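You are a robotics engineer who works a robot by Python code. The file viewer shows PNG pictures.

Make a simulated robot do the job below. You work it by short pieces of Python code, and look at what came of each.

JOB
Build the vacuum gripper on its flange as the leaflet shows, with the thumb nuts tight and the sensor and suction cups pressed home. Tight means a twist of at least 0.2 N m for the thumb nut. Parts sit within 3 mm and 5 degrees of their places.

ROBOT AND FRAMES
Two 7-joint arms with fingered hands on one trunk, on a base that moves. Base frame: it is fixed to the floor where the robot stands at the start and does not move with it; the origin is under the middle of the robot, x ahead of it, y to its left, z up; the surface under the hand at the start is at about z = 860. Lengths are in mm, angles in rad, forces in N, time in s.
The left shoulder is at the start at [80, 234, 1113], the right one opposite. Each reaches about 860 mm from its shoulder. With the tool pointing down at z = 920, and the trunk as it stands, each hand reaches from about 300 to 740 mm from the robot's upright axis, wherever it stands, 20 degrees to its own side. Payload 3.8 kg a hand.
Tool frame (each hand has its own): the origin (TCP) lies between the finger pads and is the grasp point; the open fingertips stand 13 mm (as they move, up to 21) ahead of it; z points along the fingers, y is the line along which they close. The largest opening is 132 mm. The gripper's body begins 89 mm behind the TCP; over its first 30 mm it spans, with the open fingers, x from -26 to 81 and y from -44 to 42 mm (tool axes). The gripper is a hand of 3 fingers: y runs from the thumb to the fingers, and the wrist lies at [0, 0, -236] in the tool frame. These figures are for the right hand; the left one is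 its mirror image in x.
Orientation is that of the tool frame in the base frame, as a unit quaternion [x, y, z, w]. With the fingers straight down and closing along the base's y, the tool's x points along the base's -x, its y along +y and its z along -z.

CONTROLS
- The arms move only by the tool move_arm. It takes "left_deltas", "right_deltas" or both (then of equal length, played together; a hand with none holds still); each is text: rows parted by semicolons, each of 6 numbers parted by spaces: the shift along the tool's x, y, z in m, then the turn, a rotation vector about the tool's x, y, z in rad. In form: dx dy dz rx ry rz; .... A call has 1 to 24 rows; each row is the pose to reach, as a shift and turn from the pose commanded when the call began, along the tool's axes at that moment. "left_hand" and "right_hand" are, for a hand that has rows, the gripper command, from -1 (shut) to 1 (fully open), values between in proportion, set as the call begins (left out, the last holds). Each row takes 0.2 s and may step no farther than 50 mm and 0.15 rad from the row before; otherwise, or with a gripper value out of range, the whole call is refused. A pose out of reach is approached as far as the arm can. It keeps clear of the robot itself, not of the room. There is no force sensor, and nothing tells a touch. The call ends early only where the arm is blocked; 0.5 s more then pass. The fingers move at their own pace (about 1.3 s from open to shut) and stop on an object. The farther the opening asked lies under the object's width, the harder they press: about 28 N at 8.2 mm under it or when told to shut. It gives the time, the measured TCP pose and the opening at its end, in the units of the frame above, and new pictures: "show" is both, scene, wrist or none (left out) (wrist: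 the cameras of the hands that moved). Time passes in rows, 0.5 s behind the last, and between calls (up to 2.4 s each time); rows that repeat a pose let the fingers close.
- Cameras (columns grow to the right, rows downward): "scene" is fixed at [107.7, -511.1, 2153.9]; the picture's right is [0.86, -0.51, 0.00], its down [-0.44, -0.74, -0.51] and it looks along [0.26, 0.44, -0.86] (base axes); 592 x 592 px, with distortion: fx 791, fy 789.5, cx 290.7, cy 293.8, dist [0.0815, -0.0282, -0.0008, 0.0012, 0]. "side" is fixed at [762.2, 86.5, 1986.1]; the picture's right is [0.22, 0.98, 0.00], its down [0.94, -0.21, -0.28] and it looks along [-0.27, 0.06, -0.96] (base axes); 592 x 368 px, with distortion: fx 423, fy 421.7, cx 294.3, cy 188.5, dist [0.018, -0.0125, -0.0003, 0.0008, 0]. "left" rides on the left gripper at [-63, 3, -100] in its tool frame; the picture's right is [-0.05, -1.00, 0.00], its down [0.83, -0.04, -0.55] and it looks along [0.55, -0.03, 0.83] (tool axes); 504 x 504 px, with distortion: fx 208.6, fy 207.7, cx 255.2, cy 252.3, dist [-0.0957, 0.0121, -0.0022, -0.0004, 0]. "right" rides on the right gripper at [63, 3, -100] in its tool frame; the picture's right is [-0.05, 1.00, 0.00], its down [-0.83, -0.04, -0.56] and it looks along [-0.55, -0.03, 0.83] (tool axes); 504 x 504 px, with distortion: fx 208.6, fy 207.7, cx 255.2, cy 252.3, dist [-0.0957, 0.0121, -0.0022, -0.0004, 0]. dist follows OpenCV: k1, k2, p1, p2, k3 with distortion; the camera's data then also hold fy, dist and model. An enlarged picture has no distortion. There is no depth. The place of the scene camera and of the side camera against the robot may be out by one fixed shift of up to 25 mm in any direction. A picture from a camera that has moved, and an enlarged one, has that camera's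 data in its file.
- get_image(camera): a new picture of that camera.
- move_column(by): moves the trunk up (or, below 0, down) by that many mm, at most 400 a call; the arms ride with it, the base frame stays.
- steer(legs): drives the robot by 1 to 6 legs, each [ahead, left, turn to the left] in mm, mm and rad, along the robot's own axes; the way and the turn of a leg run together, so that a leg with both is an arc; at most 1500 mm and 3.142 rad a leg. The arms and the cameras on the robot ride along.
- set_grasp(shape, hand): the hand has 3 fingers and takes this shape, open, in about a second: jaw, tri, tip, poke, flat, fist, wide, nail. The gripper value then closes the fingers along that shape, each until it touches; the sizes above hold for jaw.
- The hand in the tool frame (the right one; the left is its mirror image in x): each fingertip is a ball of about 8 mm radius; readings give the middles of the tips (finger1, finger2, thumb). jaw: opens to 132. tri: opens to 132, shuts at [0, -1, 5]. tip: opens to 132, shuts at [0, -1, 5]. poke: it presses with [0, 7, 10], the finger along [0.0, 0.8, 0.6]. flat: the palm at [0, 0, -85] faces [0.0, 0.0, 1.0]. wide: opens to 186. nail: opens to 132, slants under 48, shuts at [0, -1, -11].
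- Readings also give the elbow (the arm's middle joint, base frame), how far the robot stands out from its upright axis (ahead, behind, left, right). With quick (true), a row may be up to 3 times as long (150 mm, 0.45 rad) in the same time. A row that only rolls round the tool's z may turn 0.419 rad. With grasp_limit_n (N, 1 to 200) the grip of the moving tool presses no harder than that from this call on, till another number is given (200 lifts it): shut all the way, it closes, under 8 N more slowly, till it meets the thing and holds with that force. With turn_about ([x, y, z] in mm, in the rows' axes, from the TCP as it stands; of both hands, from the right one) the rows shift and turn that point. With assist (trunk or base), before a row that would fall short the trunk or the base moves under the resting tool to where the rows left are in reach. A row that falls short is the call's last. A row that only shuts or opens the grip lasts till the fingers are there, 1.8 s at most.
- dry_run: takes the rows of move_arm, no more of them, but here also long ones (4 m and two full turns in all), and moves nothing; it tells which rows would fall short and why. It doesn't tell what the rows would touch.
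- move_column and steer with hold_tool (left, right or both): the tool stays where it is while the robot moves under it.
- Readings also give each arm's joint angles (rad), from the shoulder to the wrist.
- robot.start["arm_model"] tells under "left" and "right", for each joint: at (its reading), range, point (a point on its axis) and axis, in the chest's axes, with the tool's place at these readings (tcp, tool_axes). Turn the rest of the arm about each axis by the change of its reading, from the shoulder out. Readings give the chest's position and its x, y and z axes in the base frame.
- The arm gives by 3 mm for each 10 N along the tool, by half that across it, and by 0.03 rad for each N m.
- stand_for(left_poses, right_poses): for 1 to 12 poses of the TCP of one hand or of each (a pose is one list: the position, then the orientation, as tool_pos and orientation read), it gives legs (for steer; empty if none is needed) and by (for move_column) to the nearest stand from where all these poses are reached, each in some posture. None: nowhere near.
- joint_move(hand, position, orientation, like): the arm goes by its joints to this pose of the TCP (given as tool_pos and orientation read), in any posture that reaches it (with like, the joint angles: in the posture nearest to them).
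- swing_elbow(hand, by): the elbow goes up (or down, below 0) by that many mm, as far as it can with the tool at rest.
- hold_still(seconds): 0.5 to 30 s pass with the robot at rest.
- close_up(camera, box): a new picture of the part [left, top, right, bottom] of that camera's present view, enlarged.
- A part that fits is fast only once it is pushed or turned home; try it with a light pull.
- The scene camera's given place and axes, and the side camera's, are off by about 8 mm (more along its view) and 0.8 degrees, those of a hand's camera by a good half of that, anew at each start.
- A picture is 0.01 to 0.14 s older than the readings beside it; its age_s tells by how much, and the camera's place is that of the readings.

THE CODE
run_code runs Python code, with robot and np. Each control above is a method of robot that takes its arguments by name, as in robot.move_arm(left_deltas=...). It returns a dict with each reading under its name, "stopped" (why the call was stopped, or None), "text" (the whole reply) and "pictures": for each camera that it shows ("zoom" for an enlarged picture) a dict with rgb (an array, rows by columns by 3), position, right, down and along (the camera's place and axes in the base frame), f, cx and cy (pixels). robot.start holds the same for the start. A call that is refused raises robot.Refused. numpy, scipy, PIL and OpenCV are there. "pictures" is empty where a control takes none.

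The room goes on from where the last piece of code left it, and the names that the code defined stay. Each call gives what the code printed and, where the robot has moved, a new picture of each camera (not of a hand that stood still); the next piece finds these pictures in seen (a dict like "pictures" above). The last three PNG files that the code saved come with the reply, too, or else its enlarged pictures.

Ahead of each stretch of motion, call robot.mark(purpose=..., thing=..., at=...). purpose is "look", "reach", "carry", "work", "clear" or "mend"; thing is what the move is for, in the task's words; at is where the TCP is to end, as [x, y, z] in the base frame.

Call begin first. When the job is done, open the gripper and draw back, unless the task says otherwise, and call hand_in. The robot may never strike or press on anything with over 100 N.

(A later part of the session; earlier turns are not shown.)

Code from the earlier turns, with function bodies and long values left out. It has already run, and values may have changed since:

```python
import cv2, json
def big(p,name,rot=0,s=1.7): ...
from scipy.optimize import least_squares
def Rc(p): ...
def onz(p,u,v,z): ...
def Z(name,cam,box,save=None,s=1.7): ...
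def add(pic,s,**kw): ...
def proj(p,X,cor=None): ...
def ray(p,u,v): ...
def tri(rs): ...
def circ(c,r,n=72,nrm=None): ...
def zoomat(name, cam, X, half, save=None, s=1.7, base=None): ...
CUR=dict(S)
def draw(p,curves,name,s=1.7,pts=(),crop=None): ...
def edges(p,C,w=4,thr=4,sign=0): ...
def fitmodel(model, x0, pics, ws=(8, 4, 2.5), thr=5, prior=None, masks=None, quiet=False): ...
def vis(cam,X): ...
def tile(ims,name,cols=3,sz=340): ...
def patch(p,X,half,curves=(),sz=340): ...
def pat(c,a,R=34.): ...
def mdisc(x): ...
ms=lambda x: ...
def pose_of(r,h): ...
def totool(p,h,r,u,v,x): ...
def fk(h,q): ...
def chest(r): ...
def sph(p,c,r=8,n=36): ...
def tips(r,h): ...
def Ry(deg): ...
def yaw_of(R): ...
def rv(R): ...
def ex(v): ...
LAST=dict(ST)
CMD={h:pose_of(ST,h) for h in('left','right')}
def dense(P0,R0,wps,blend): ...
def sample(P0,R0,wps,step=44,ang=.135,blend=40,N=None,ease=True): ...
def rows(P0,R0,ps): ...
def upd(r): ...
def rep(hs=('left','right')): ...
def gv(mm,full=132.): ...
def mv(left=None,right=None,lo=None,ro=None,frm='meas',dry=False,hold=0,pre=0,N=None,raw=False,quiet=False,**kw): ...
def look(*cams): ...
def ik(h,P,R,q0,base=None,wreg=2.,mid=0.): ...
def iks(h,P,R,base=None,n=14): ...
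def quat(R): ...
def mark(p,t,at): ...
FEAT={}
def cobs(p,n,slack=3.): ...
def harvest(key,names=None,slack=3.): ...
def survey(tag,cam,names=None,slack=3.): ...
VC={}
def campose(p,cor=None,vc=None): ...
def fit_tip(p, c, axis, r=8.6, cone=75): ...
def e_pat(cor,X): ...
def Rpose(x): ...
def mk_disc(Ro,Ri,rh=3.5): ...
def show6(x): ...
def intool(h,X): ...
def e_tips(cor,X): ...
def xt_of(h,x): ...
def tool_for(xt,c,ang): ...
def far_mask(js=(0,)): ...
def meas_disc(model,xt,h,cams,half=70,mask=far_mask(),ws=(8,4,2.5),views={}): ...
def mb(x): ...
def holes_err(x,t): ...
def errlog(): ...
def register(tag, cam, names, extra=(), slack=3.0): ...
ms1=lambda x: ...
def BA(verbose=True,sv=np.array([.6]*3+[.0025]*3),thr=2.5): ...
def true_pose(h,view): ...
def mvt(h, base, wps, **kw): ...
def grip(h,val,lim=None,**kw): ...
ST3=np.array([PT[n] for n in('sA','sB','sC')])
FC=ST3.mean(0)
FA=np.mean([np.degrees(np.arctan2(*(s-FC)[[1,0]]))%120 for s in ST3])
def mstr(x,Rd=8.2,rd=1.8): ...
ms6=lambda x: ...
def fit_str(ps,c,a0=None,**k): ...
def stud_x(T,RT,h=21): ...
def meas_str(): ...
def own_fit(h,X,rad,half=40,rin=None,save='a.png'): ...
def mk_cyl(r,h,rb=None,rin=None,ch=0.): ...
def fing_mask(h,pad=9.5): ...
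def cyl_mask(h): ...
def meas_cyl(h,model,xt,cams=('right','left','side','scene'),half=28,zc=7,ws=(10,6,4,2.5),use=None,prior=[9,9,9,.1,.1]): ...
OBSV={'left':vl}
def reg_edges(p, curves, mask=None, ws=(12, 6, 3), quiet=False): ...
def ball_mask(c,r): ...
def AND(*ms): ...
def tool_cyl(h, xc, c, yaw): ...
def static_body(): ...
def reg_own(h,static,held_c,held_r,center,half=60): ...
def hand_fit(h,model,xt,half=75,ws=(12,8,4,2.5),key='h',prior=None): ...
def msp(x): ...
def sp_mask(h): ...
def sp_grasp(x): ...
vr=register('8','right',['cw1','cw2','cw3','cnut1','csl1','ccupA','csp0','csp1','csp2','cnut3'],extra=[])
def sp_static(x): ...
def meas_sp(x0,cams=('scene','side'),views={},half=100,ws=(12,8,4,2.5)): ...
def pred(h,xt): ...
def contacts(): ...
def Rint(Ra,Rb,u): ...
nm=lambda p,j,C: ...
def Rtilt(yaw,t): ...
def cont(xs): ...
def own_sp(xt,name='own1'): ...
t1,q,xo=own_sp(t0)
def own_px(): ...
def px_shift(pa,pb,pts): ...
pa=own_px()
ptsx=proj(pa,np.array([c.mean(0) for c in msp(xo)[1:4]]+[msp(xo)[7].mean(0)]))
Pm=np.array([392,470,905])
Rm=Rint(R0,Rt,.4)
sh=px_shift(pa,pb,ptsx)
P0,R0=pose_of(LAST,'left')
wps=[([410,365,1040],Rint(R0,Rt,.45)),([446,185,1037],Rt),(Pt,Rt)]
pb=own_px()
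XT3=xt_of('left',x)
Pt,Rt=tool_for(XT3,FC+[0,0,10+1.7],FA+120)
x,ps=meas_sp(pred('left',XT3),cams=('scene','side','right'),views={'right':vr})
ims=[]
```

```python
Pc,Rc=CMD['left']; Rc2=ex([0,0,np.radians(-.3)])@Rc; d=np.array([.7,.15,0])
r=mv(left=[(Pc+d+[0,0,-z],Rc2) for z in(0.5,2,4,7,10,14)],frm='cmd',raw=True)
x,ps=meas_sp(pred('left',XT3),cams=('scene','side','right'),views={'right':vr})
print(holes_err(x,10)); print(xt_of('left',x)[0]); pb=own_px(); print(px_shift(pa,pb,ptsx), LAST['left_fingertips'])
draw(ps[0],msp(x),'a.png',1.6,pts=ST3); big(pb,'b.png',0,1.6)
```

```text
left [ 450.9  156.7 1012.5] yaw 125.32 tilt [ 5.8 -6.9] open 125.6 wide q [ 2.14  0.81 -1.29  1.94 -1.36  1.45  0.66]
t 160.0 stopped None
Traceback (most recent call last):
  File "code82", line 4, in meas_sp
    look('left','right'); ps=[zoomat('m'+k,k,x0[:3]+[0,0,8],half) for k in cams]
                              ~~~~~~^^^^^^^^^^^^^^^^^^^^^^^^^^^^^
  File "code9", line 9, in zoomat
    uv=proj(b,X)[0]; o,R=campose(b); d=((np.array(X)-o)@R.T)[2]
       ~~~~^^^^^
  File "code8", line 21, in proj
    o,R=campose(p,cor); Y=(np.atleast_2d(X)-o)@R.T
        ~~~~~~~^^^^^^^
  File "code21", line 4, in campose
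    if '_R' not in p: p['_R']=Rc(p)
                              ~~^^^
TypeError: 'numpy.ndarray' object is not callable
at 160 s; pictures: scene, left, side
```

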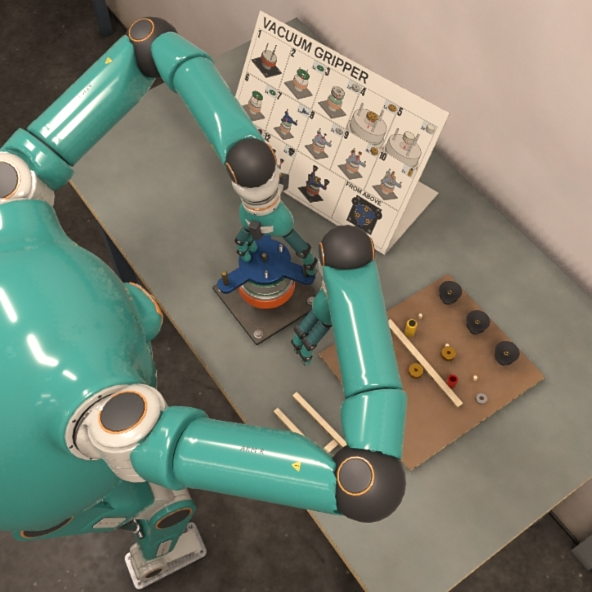

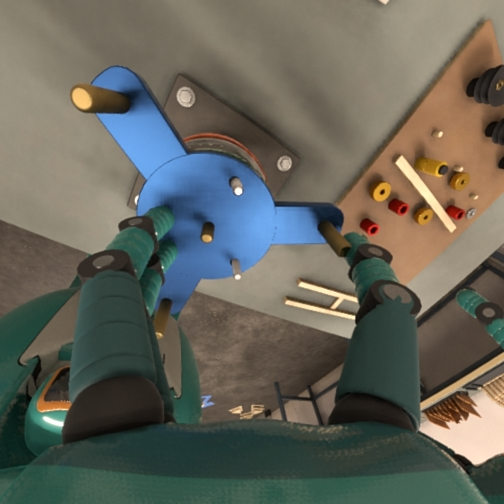

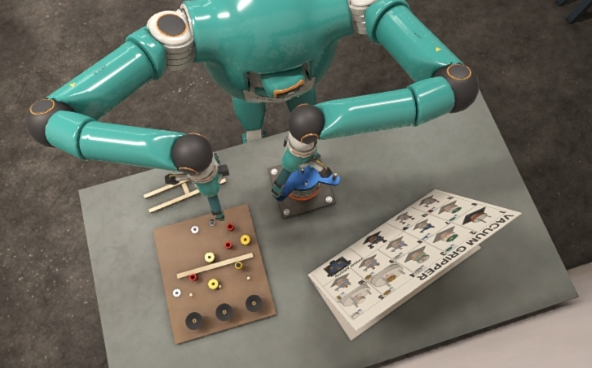

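```python
import linecache,re
def findsrc(name):
    out=[]
    for k in range(1,130):
        L=linecache.getlines('code%d'%k)
        for i,l in enumerate(L):
            if re.match(r'\s*def %s\('%name,l) or re.match(r'%s\s*=\s*lambda'%name,l):
                j=i+1
                while j<len(L) and L[j].startswith(' '): j+=1
                out.append((k,''.join(L[i:j])))
    return out
S_=findsrc('Rc'); print(S_)
if S_: exec(S_[-1][1],globals())
print(LAST['left_fingertips'],LAST['left_opening'])
```

```text
[(5, "def Rc(p): \n    M=np.array([p['right'],p['down'],p['along']],float); U,_,Vt=np.linalg.svd(M); return U@Vt\n")]
[[-11.7, 57.4, 8.0], [12.6, 58.1, 9.1], [0.7, -61.5, 7.5]] 125.6
at 160 s; pictures: none, as the robot has not moved
```

```python
x,ps=meas_sp(np.r_[FC[:2],986,np.radians(FA+120),0,0],cams=('scene','side','right'),views={'right':vr})
print(holes_err(x,10))
T=tips(LAST,'left'); print(T.round(1)); print((T-x[:3])@Ry(125.3))
draw(ps[0],msp(x),'a.png',1.6,pts=ST3); draw(ps[2],msp(x),'b.png',1.8,pts=ST3); pb=own_px(); big(pb,'c.png',0,1.8)
print(LAST['text'])
```

```text
n 236 med 0.51 c [438.06 177.83 986.96] ang 125.53 tilt [-2.  -1.1]
[[  0.16   0.36 -26.64]
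 [ -0.     0.14 -28.53]
 [  0.21   0.23 -26.35]]
[[ 428.5  208.8  995.7]
 [ 408.4  195.1  994.2]
 [ 486.2  105.8 1014.7]]
[[-10.04890902  30.80408962  -8.79041679]
 [ 14.23503264  31.26464382  -7.28440642]
 [  2.31243522 -86.57661334 -27.76902949]]
clock: 160.0
left_tool_pos: [450.9, 156.7, 1012.5]
left_orientation: [-0.303, 0.95, -0.073, 0.03]
left_opening: 125.6
left_shape: wide
left_fingertips: [[-11.7, 57.4, 8.0], [12.6, 58.1, 9.1], [0.7, -61.5, 7.5]]
left_joint angles: [2.143, 0.813, -1.29, 1.939, -1.358, 1.454, 0.656]
left_elbow: [411.3, 481.9, 1233.6]
right_tool_pos: [455.5, -30.7, 1035.8]
right_orientation: [0.709, -0.706, 0.001, -0.001]
right_opening: 109.3
right_shape: jaw
right_fingertips: [[11.9, 63.5, 5.3], [-12.3, 64.4, 4.8], [0.3, -65.4, 4.5]]
right_joint angles: [2.002, 1.36, -1.192, 2.058, -1.204, 1.682, 1.183]
right_elbow: [318.3, -291.3, 1226.5]
left joints allow a turn about the tool's z of: [3.665, -2.443]
trunk travel left (down, up): [-414.0, 67.0]
robot x, y, heading: [44.5, 168.8, -0.0]
stands out: [493.0, 280.0, 364.0, 529.0]
chest position: [66.0, 171.3, 1123.2]
chest axes: [[0.9339, 0.0013, -0.3575], [-0.0013, 1.0, 0.0003], [0.3575, 0.0001, 0.9339]]
at 160 s; pictures: a.png, b.png, c.png
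```

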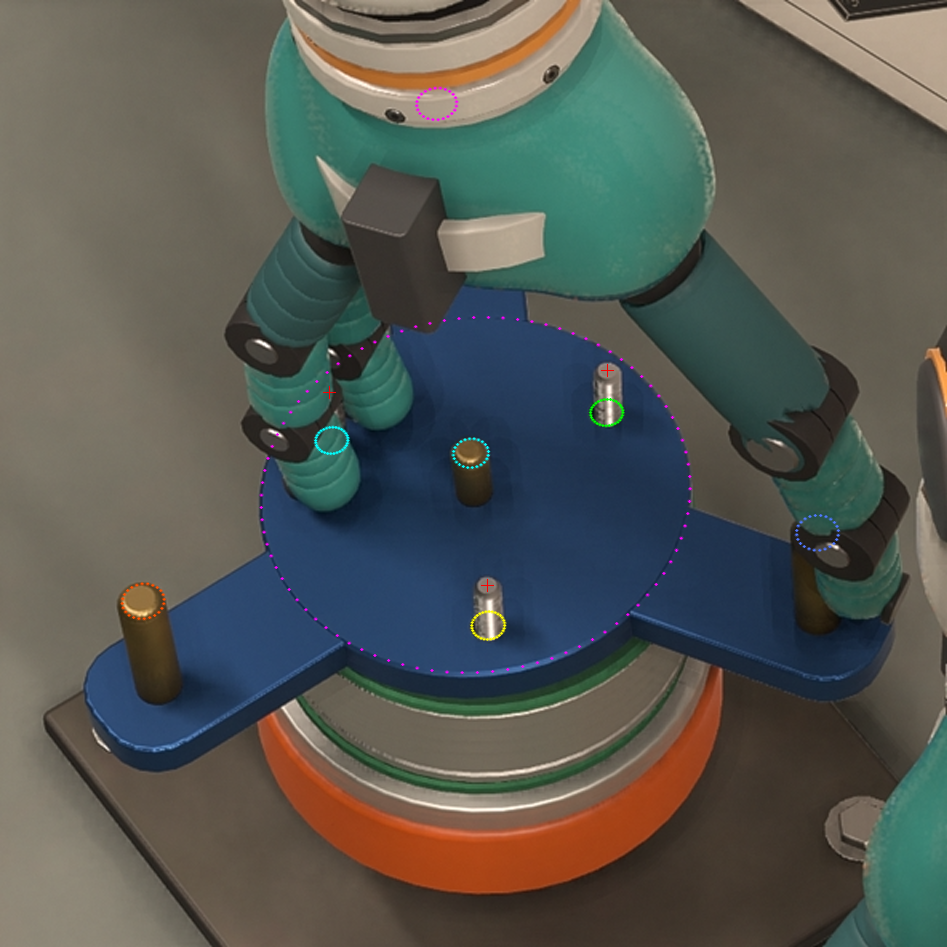

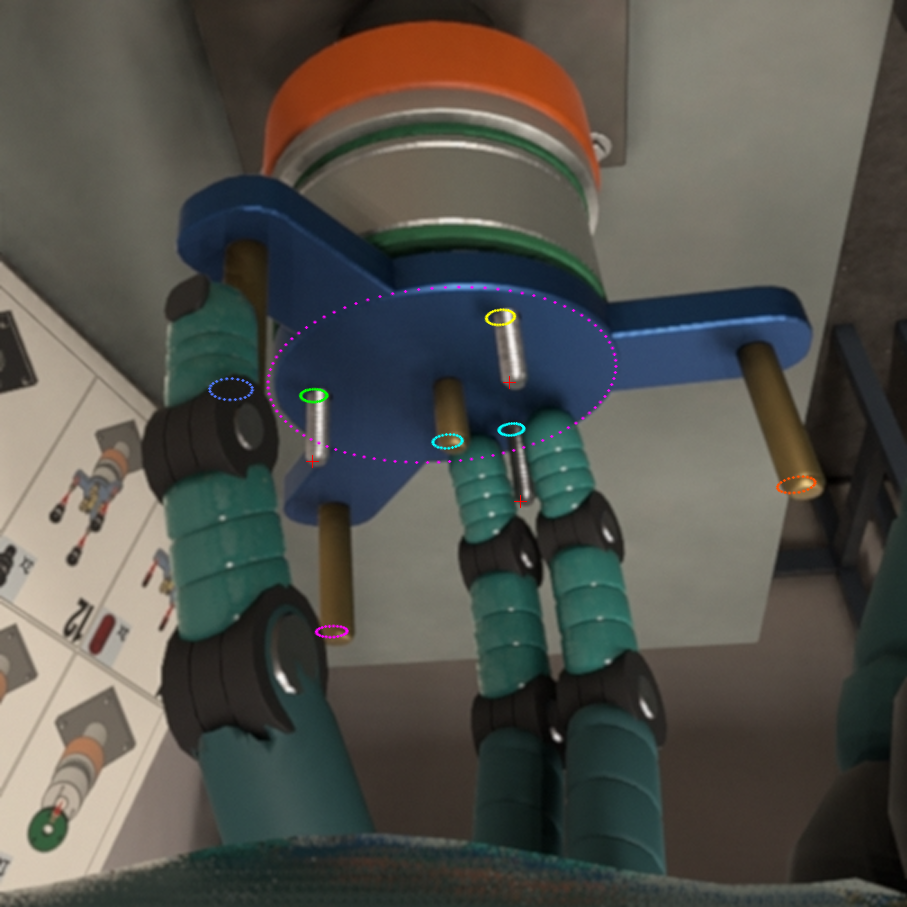

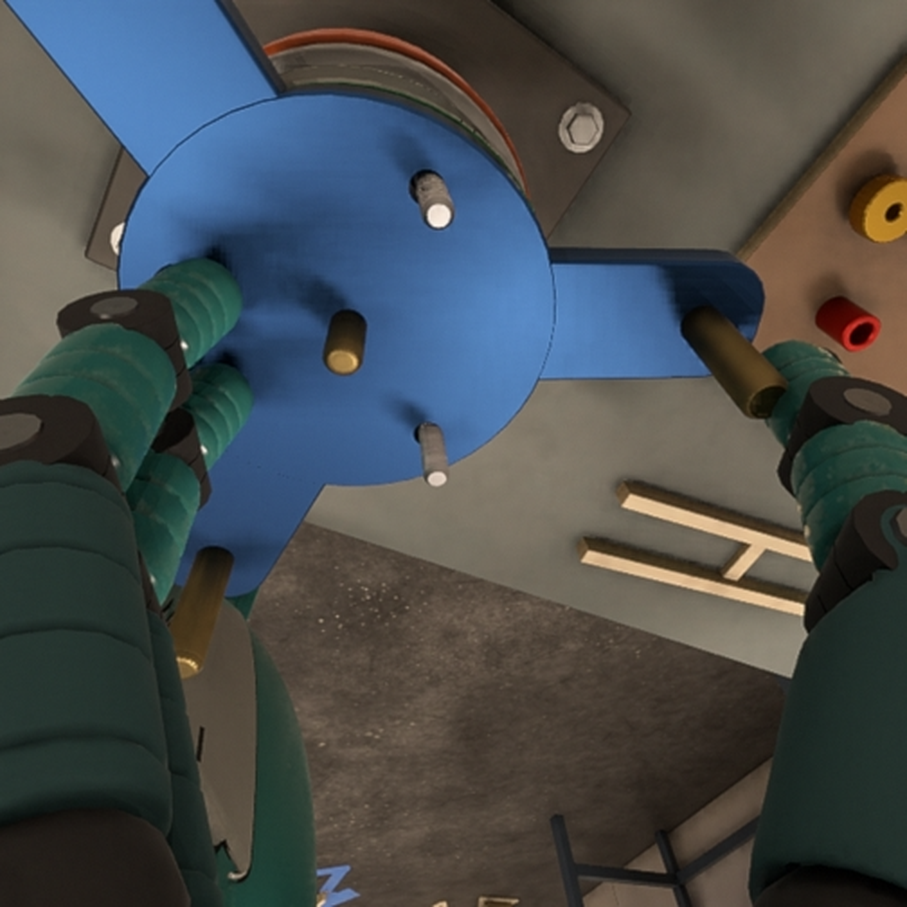

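```python
P0,R0=pose_of(LAST,'left')
Po=np.array([425,388,1026.])
mark('clear','blue spider',Po)
ps_=[(P0+[0,0,4],R0),(P0+[0,0,8],R0),(P0+[0,0,18],R0)]+sample(P0+[0,0,18],R0,[(P0+[0,5,48],R0),([432,300,1058],Ry(165)),(Po,Ry(185))],blend=25)
r=mv(left=ps_,raw=True,lo=gv(150,186),grasp_limit_n=200)
print(LAST['left_fingertips'])
look(); 
ps=[zoomat('m'+k,k,x[:3]+[0,0,8],100) for k in('scene','side')]
x=fitmodel(msp,np.r_[FC[:2],985.5,np.radians(FA+120),0,0],ps,ws=(8,4,2.5),masks=nm); show6(x)
draw(ps[0],msp(x),'a.png',1.6,pts=ST3); draw(ps[1],msp(x),'b.png',1.6,pts=ST3)
q=zoomat('a','left',x[:3],105); draw(q,msp(x),'c.png',1.9,pts=ST3);
```

```text
left [ 424.2  389.2 1020.9] yaw 185.03 tilt [-0.49 -0.02] open 150.2 wide q [ 2.1   1.48 -1.35  2.19 -1.16  1.58  1.27]
t 163.2 stopped None
[[-11.8, 82.9, 0.0], [11.6, 83.0, 0.4], [-0.8, -83.4, -0.7]]
   n 297 med 0.53 c [438.12 178.02 985.21] ang 125.49 tilt [-0.22  0.53]
at 163 s; pictures: scene, left, side, a.png, b.png, c.png
```

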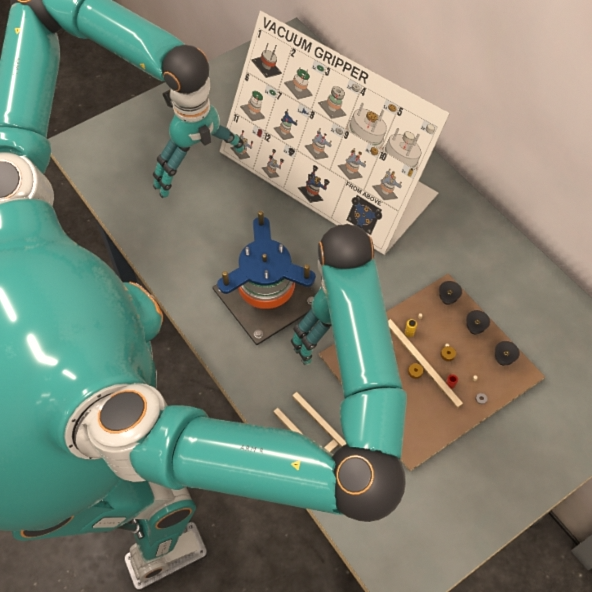

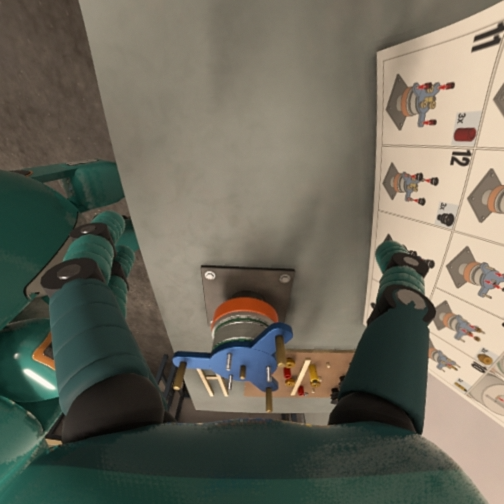

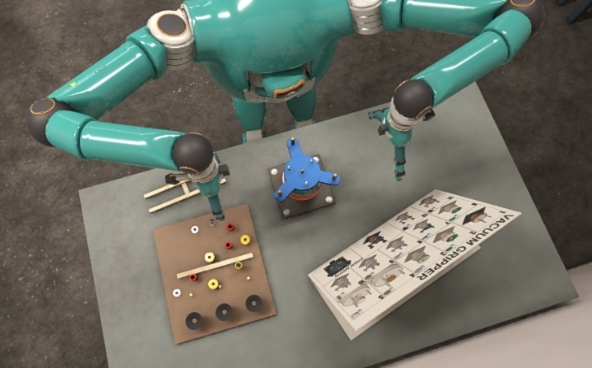

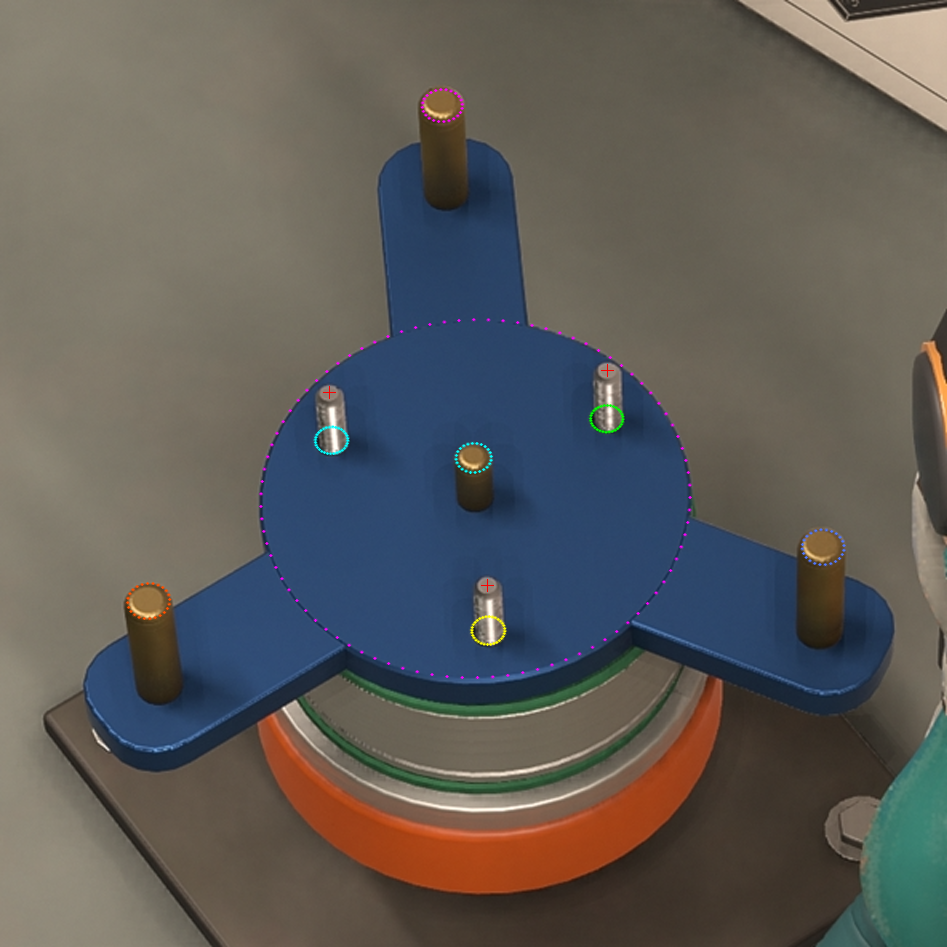

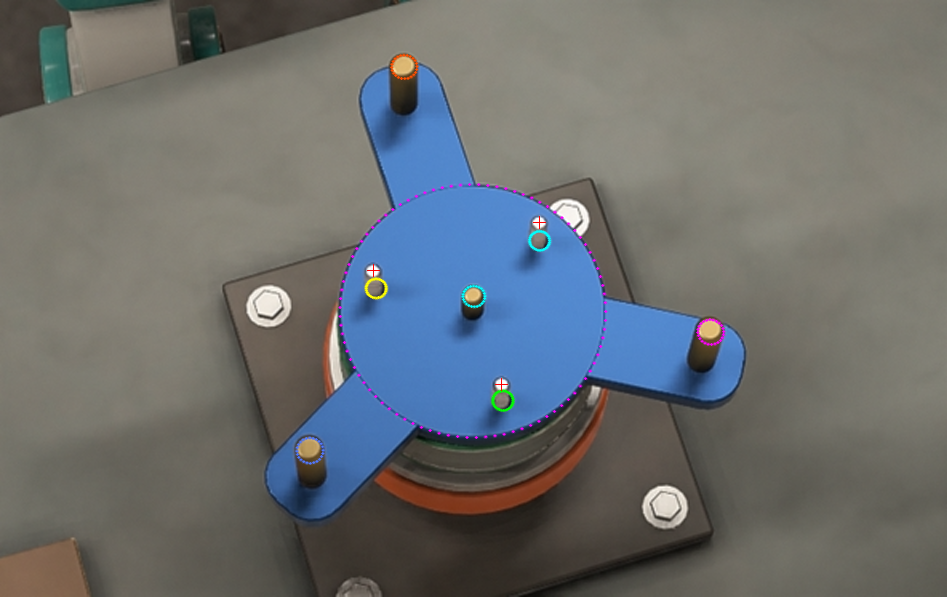

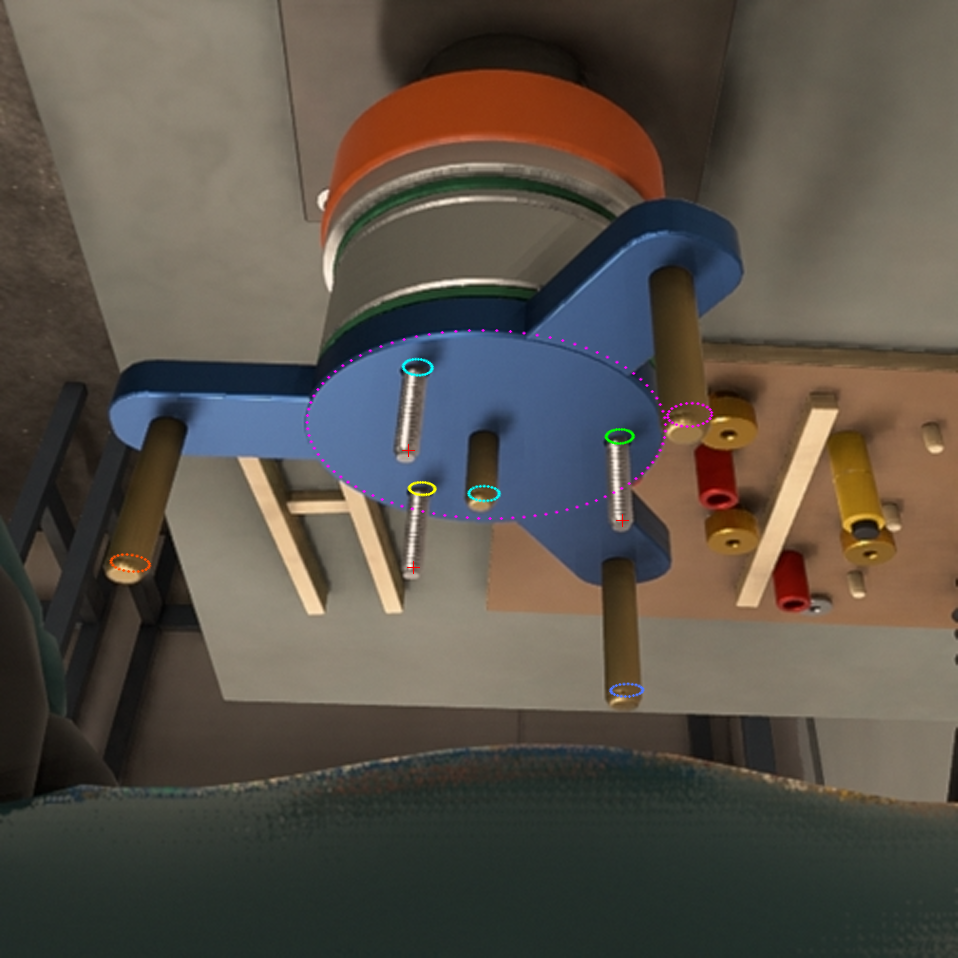

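```python
XS=x.copy()
look()
SPc=msp(XS)
pl=zoomat('regL','left',XS[:3]+[0,0,12],60)
STAT=[(circ(s,1.8,16),'all') for s in ST3]+[(SPc[0],'near')]+[(c,'near') for c in SPc[1:4]]
vl=reg_edges(pl,[(circ(s,1.8,16),'far') for s in ST3]+[(SPc[0],'all')]+[(c,'near') for c in SPc[1:4]],ws=(10,6,3))
draw(pl,[c for c,k in STAT],'a.png',2);
```

```text
  reg n 113 med 0.59 [-7.54  1.07 -1.87] [-0.54 -0.48  2.36]
at 163 s; pictures: a.png
```

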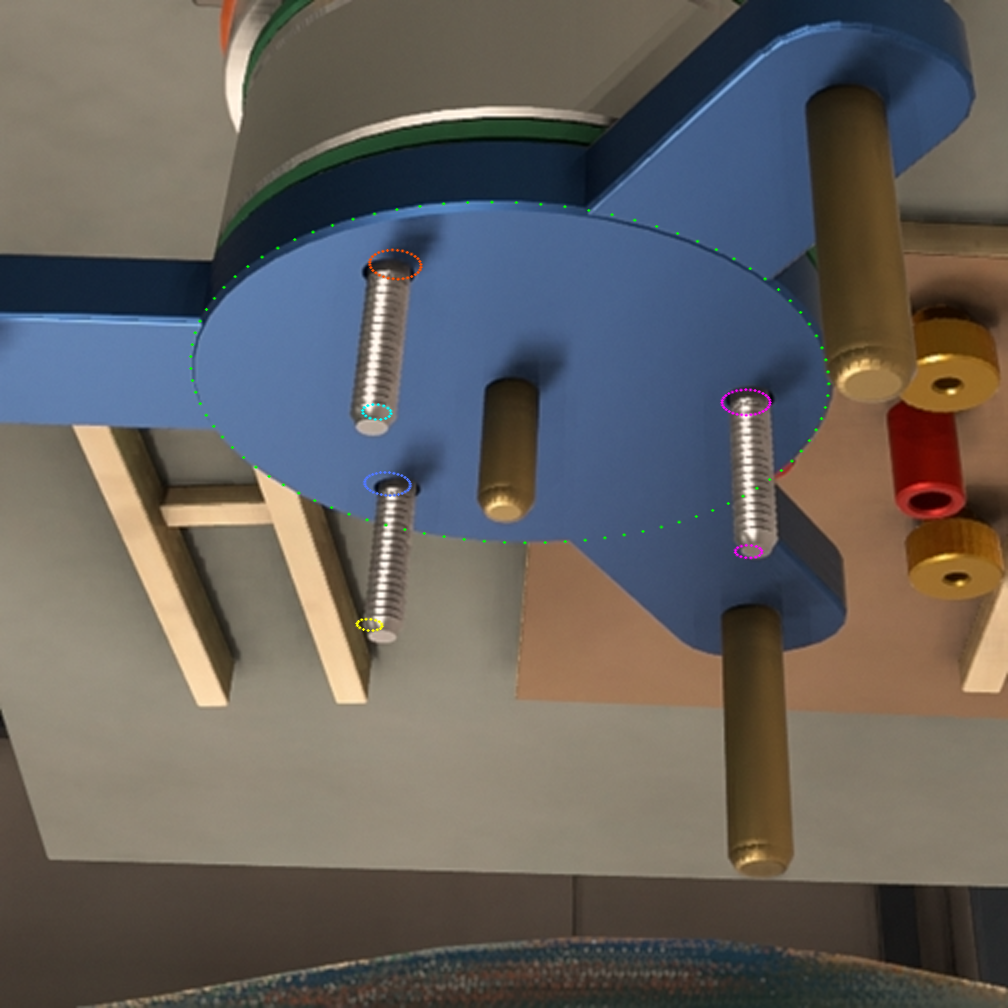

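```python
Rw=Rpose(XS)
AP=[Rw@h+XS[:3] for h in pat([0,0,33.3],np.pi/3,80)]; CP=Rw@np.array([0,0,16.3])+XS[:3]
AP=sorted(AP,key=lambda a:np.degrees(np.arctan2(a[1]-FC[1],a[0]-FC[0]))%360); print(np.round(AP,1),CP.round(1))
FE=list(ST3)+[CP]+AP; ZP={}
ims=[]
for cam in('left','right','scene','side'):
    for k,X in enumerate(FE):
        q=zoomat(f'fe{cam}{k}',cam,X,15); q['view']=vr if cam=='right' else None; ZP[cam,k]=q
        ims.append(patch(q,X,7,[circ(X,1.75 if k<3 else 2.2 if k==3 else 2.8,12),np.array([X])],200))
tile(ims,'a.png',7,200)
```

```text
[[ 471.6  250.9 1017.9]
 [ 358.8  170.5 1019.3]
 [ 484.9  113.  1018.3]] [ 438.3  178.1 1001.5]
at 163 s; pictures: a.png
```

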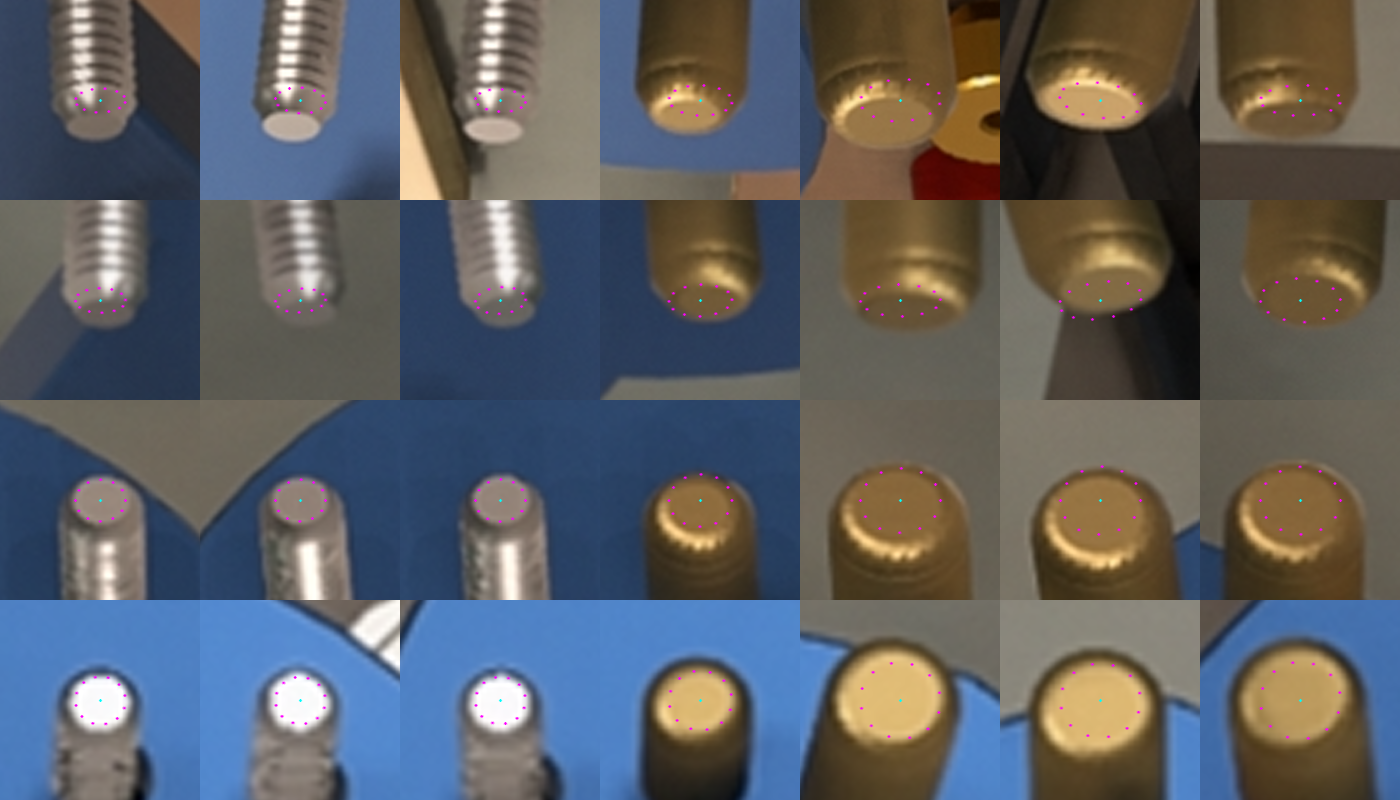

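```python
PK={'left':[(97,126),(92,126),(94,129),(89,117),(83,123),(88,106),(93,118)],
'right':[(103,112),(104,110),(106,111),(108,103),(106,111),(111,89),(104,100)],
'scene':[(100,100),(100,100),(101,100),(98,103),(95,101),(93,109),(96,99)],
'side':[(100,102),(100,100),(100,101),(96,102),(90,98),(92,105),(94,93)]}
def unpatch(p,X,half,sz,uv):
    o,R=campose(p); d=((np.array(X)-o)@R.T)[2]; u,v=proj(p,X)[0]; s=sz/(2*half*p['f']/d); return np.array([u+(uv[0]-sz/2)/s,v+(uv[1]-sz/2)/s])
UV={(c,k):unpatch(ZP[c,k],FE[k],7,200,PK[c][k]) for c in PK for k in range(7)}
def f(y):
    vc={'L9':y[:6],'R9':y[6:12]}; X=np.r_[ST3,y[12:].reshape(4,3)]; r=[]
    for (c,k),uv in UV.items():
        p=dict(ZP[c,k]); p['view']={'left':'L9','right':'R9'}.get(c); o,R=campose(p,None,vc); Y=R@(X[k]-o)
        r+=list((p['f']*Y[:2]/Y[2]+[p['cx'],p['cy']]-uv)*Y[2]/p['f']/.12)
    return np.r_[r,y[:12]/np.array(([1.]*3+[.004]*3)*2)]
s=least_squares(f,np.r_[np.zeros(12),np.array(FE[3:]).ravel()]); print((s.fun[:-12]*.12).round(2).reshape(4,-1)); print(s.x[:12].round(4))
VC['L9']=s.x[:6]; VC['R9']=s.x[6:12]; vl='L9'; vr='R9'; OBSV.clear(); OBSV['left']=vl
PINS=s.x[12:].reshape(4,3); CP=PINS[0]; AP=PINS[1:]; print(PINS.round(2)); print(np.linalg.norm(AP[:,:2]-CP[:2],axis=1))
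ims=[]
for cam in('right',):
    for n in('cw1','cw2','cw3','cnut1','cnut2','cnut3'):
        X=FEAT[n][0]; q=zoomat('a',cam,X,22); q['view']=vr; ims.append(patch(q,X-[0,0,3],22,[circ(X,FEAT[n][1],24)],400))
tile(ims,'a.png',3,400)
q=Z('a','left',[378,40,504,240]); big(q,'b.png',0,1.8)
print({n:(np.round(FEAT[n][0],1),FEAT[n][1:]) for n in FEAT if n[1:3] in('w1','w2','w3','nu','sl','cu')})
```

```text
[[-0.18 -0.16 -0.08 -0.09 -0.03 -0.15  0.08  0.09  0.15  0.05  0.09  0.09 -0.01  0.15]
 [-0.09 -0.16  0.09  0.11 -0.06 -0.16 -0.11 -0.04  0.07  0.05 -0.03  0.06  0.13  0.13]
 [ 0.    0.    0.    0.   -0.07  0.    0.01  0.18  0.17  0.33  0.21  0.39 -0.01  0.42]
 [ 0.   -0.14  0.   -0.    0.   -0.07  0.16 -0.17  0.26 -0.17  0.35 -0.25  0.34  0.26]]
[ 1.2124 -0.9969  0.5656 -0.001   0.0007 -0.0036 -0.1043 -0.0441  1.0822  0.0003  0.0006  0.0003]
[[ 438.06  178.01 1001.06]
 [ 471.21  250.58 1017.94]
 [ 358.3   170.39 1017.93]
 [ 484.52  112.98 1017.99]]
[79.78291106 80.12630384 79.91867187]
{'cnut1': (array([557.7,   1.9, 885.8]), [12.25]), 'cnut2': (array([583.7, -95.7, 886. ]), [12.25]), 'cnut3': (array([652.5, -96.5, 885.9]), [12.25]), 'cw1': (array([493.1, -77.4, 874.1]), [9.3]), 'cw2': (array([ 501.7, -124.5,  874.1]), [9.3]), 'cw3': (array([ 654.6, -191.8,  873.9]), [9.3]), 'csl1': (array([517. , -30.3, 891.9]), [8.3]), 'csl2': (array([563.3, -42.8, 892. ]), [8.3]), 'csl3': (array([ 626.1, -143.2,  892.2]), [8.3]), 'ccupA': (array([720.9,  -2.2, 904.8]), [21.0]), 'ccupB': (array([726.3, -76.8, 904.9]), [21.0]), 'ccupC': (array([ 732. , -151.6,  904.9]), [21.0])}
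at 163 s; pictures: a.png, b.png
```

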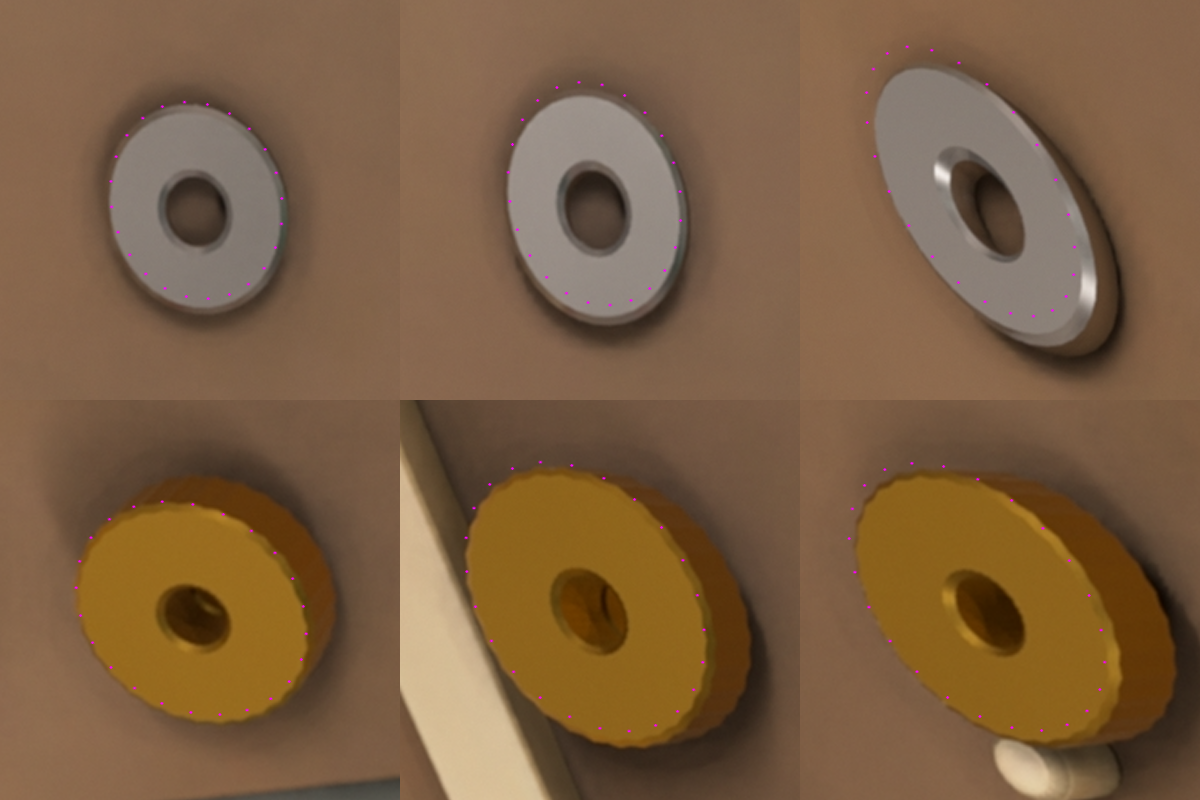

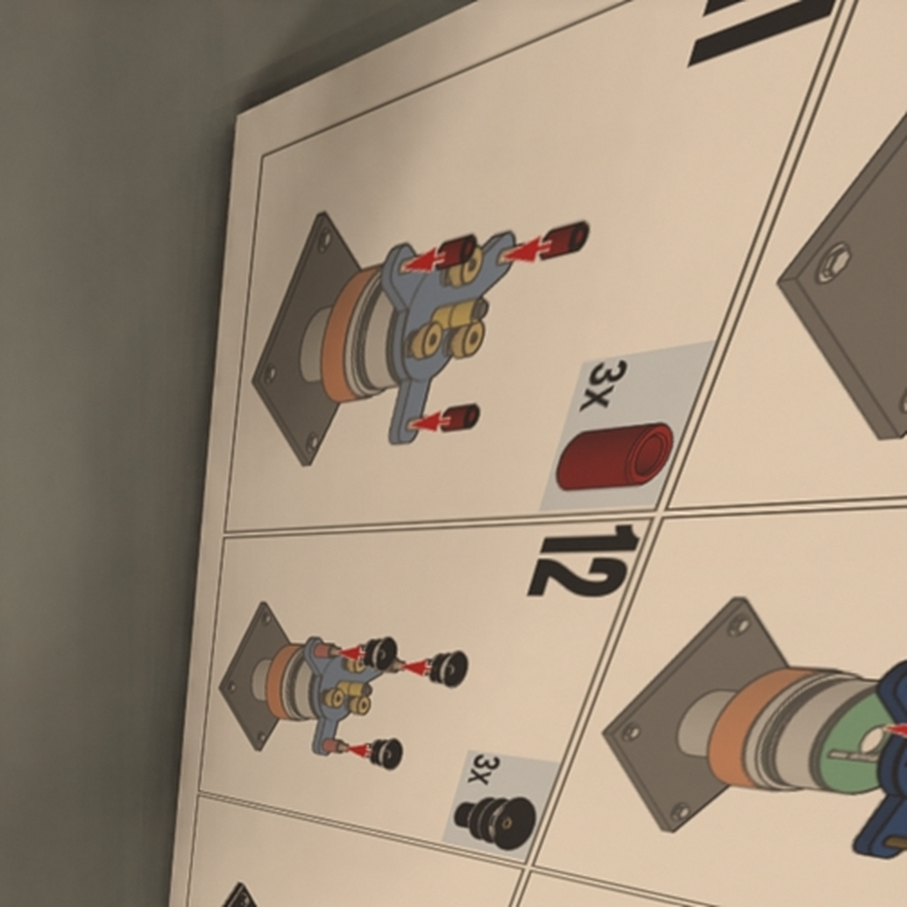

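```python
for nme,uv in dict(a=(592,662),b=(835,510),c=(1013,703),d=(762,872)).items(): print(nme,onz(CUR['scene'],uv[0]*592/1100,uv[1]*592/1100,870).round())
W1=FEAT['cw1'][0]
Ph=np.r_[W1[:2],880]+Ry(280)@[0,-1.5,0]
mark('reach','washer',np.r_[Ph[:2],867])
upd(robot.set_grasp(shape='nail',hand='right'))
r=mv(right=[(Ph+[-5,6,50],Ry(275)),(Ph,Ry(280))],ro=gv(34),blend=30)
print(LAST['right_fingertips'])
xo=own_fit('right',W1,9.6,half=35,rin=3.9)
print(xo[:3]-W1)
q=zoomat('a','scene',W1,50); T=tips(LAST,'right'); draw(q,[sph(q,t,8) for t in T]+[circ(W1,9.5)],'b.png',1.5);
```

```text
a [455.  18. 870.]
b [757.  42. 870.]
c [ 774. -216.  870.]
d [ 478. -234.  870.]
right [493.3 -75.8 880.7] yaw 279.76 tilt [-0.11 -0.01] open 33.2 nail q [ 1.6   1.35 -1.21  2.01 -1.53  1.47 -0.71]
t 167.6 stopped None
[[12.0, 25.0, -10.7], [-13.2, 25.1, -11.0], [-0.5, -26.3, -11.8]]
seen [492.86 -77.47 874.08   9.46] in tool [-0.7   1.57  6.62]
[-0.19674431 -0.10303665  0.00000049]
at 168 s; pictures: scene, right, side, a.png, b.png
```

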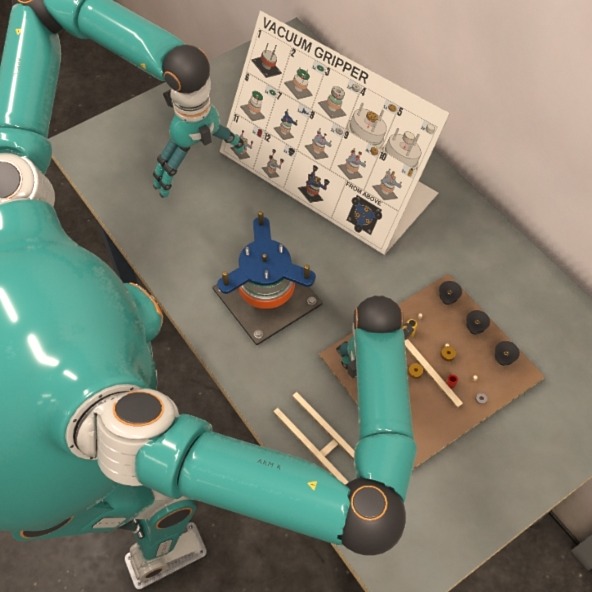

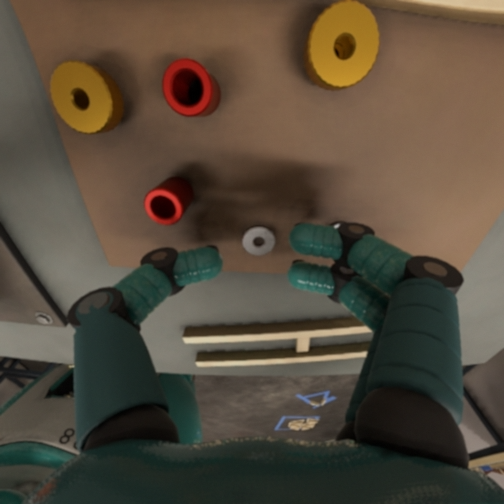

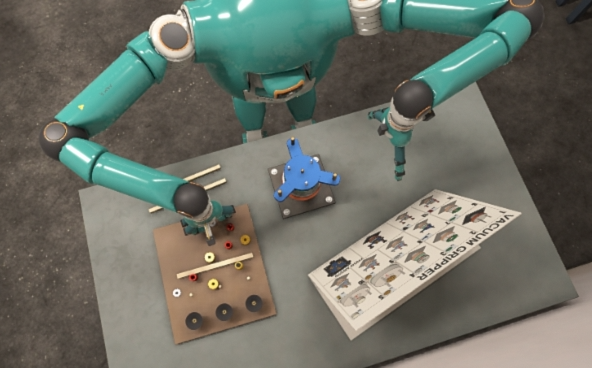

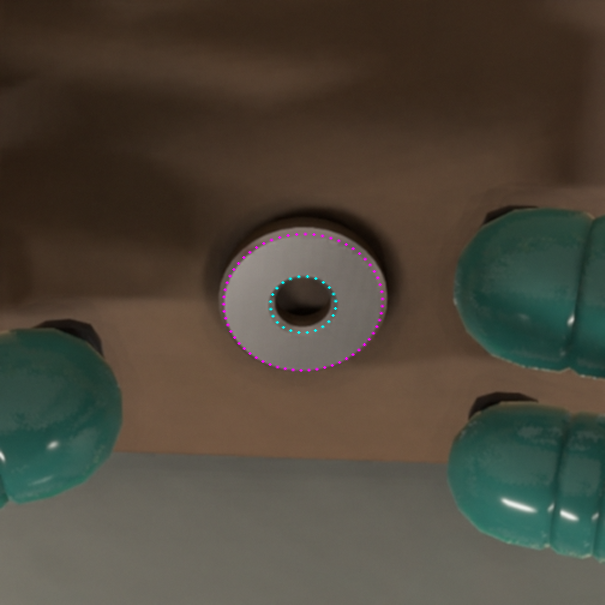

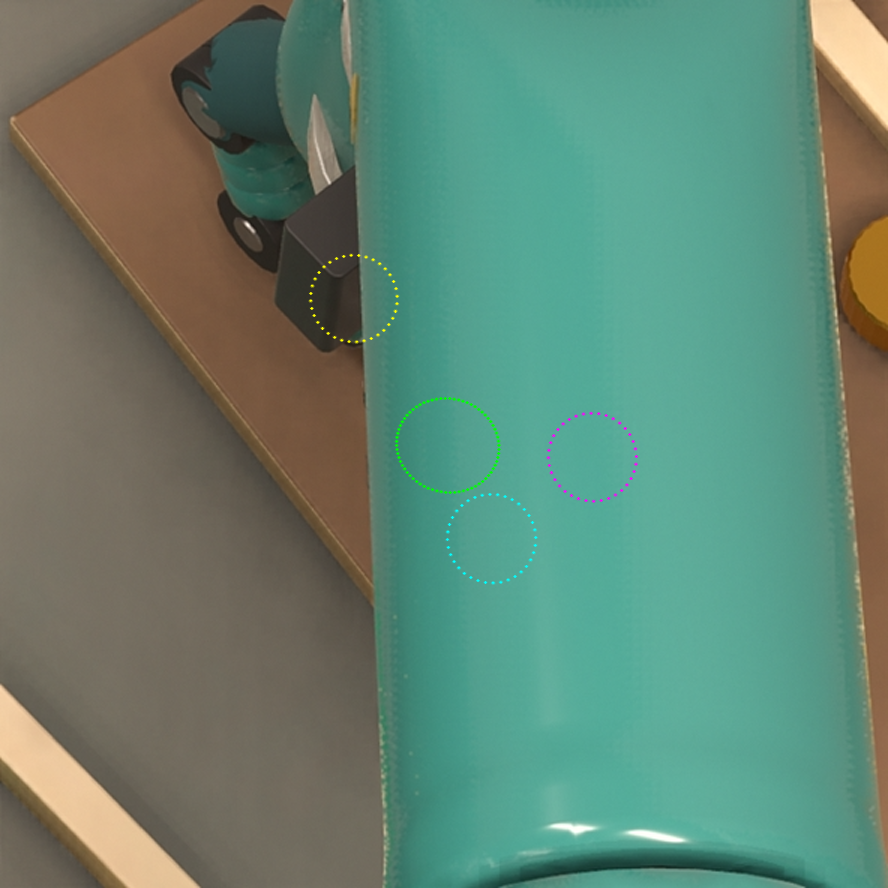

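```python
P0,R0=pose_of(LAST,'right'); Rw_=Ry(280)
Pg=np.r_[xo[:2],866.5]+Rw_@[0,-1.5,0]
r=mv(right=[(Pg+[0,0,5],Rw_),(Pg,Rw_)],raw=True); print(LAST['right_fingertips'])
grip('right',-1,5)
look('right'); pa=Z('w_a','right',[195,185,315,305])
mark('carry','washer',ST3[0])
Pc,Rc_=CMD['right']
r=mv(right=[(Pc+[0,0,z],Rc_) for z in(8,16,24)],frm='cmd',raw=True); print(LAST['right_fingertips'])
look('right'); pb=Z('w_b','right',[195,185,315,305]); tile([pa['rgb'],pb['rgb']],'a.png',2,600)
```

```text
right [492.7 -76.8 866.3] yaw 280.33 tilt [0.06 0.58] open 33.2 nail q [ 1.57  1.35 -1.24  2.01 -1.56  1.42 -0.72]
t 168.3 stopped None
[[12.0, 25.0, -10.7], [-13.2, 25.1, -11.0], [-0.5, -26.3, -11.8]]
right [492.8 -76.9 866.5] yaw 280.33 tilt [0.06 0.58] open 10.5 nail q [ 1.57  1.35 -1.24  2.01 -1.56  1.42 -0.72]
t 169.8 stopped None
  tips [[11.7, 12.9, -10.7], [-12.2, 12.0, -11.1], [0.1, -15.8, -11.5]]
right [491.9 -76.8 890.7] yaw 280.33 tilt [0.06 0.58] open 9.6 nail q [ 1.61  1.36 -1.21  2.02 -1.52  1.47 -0.72]
t 170.8 stopped None
[[11.8, 10.6, -10.3], [-12.2, 12.0, -11.1], [0.4, -16.9, -11.6]]
at 171 s; pictures: scene, right, side, a.png
```

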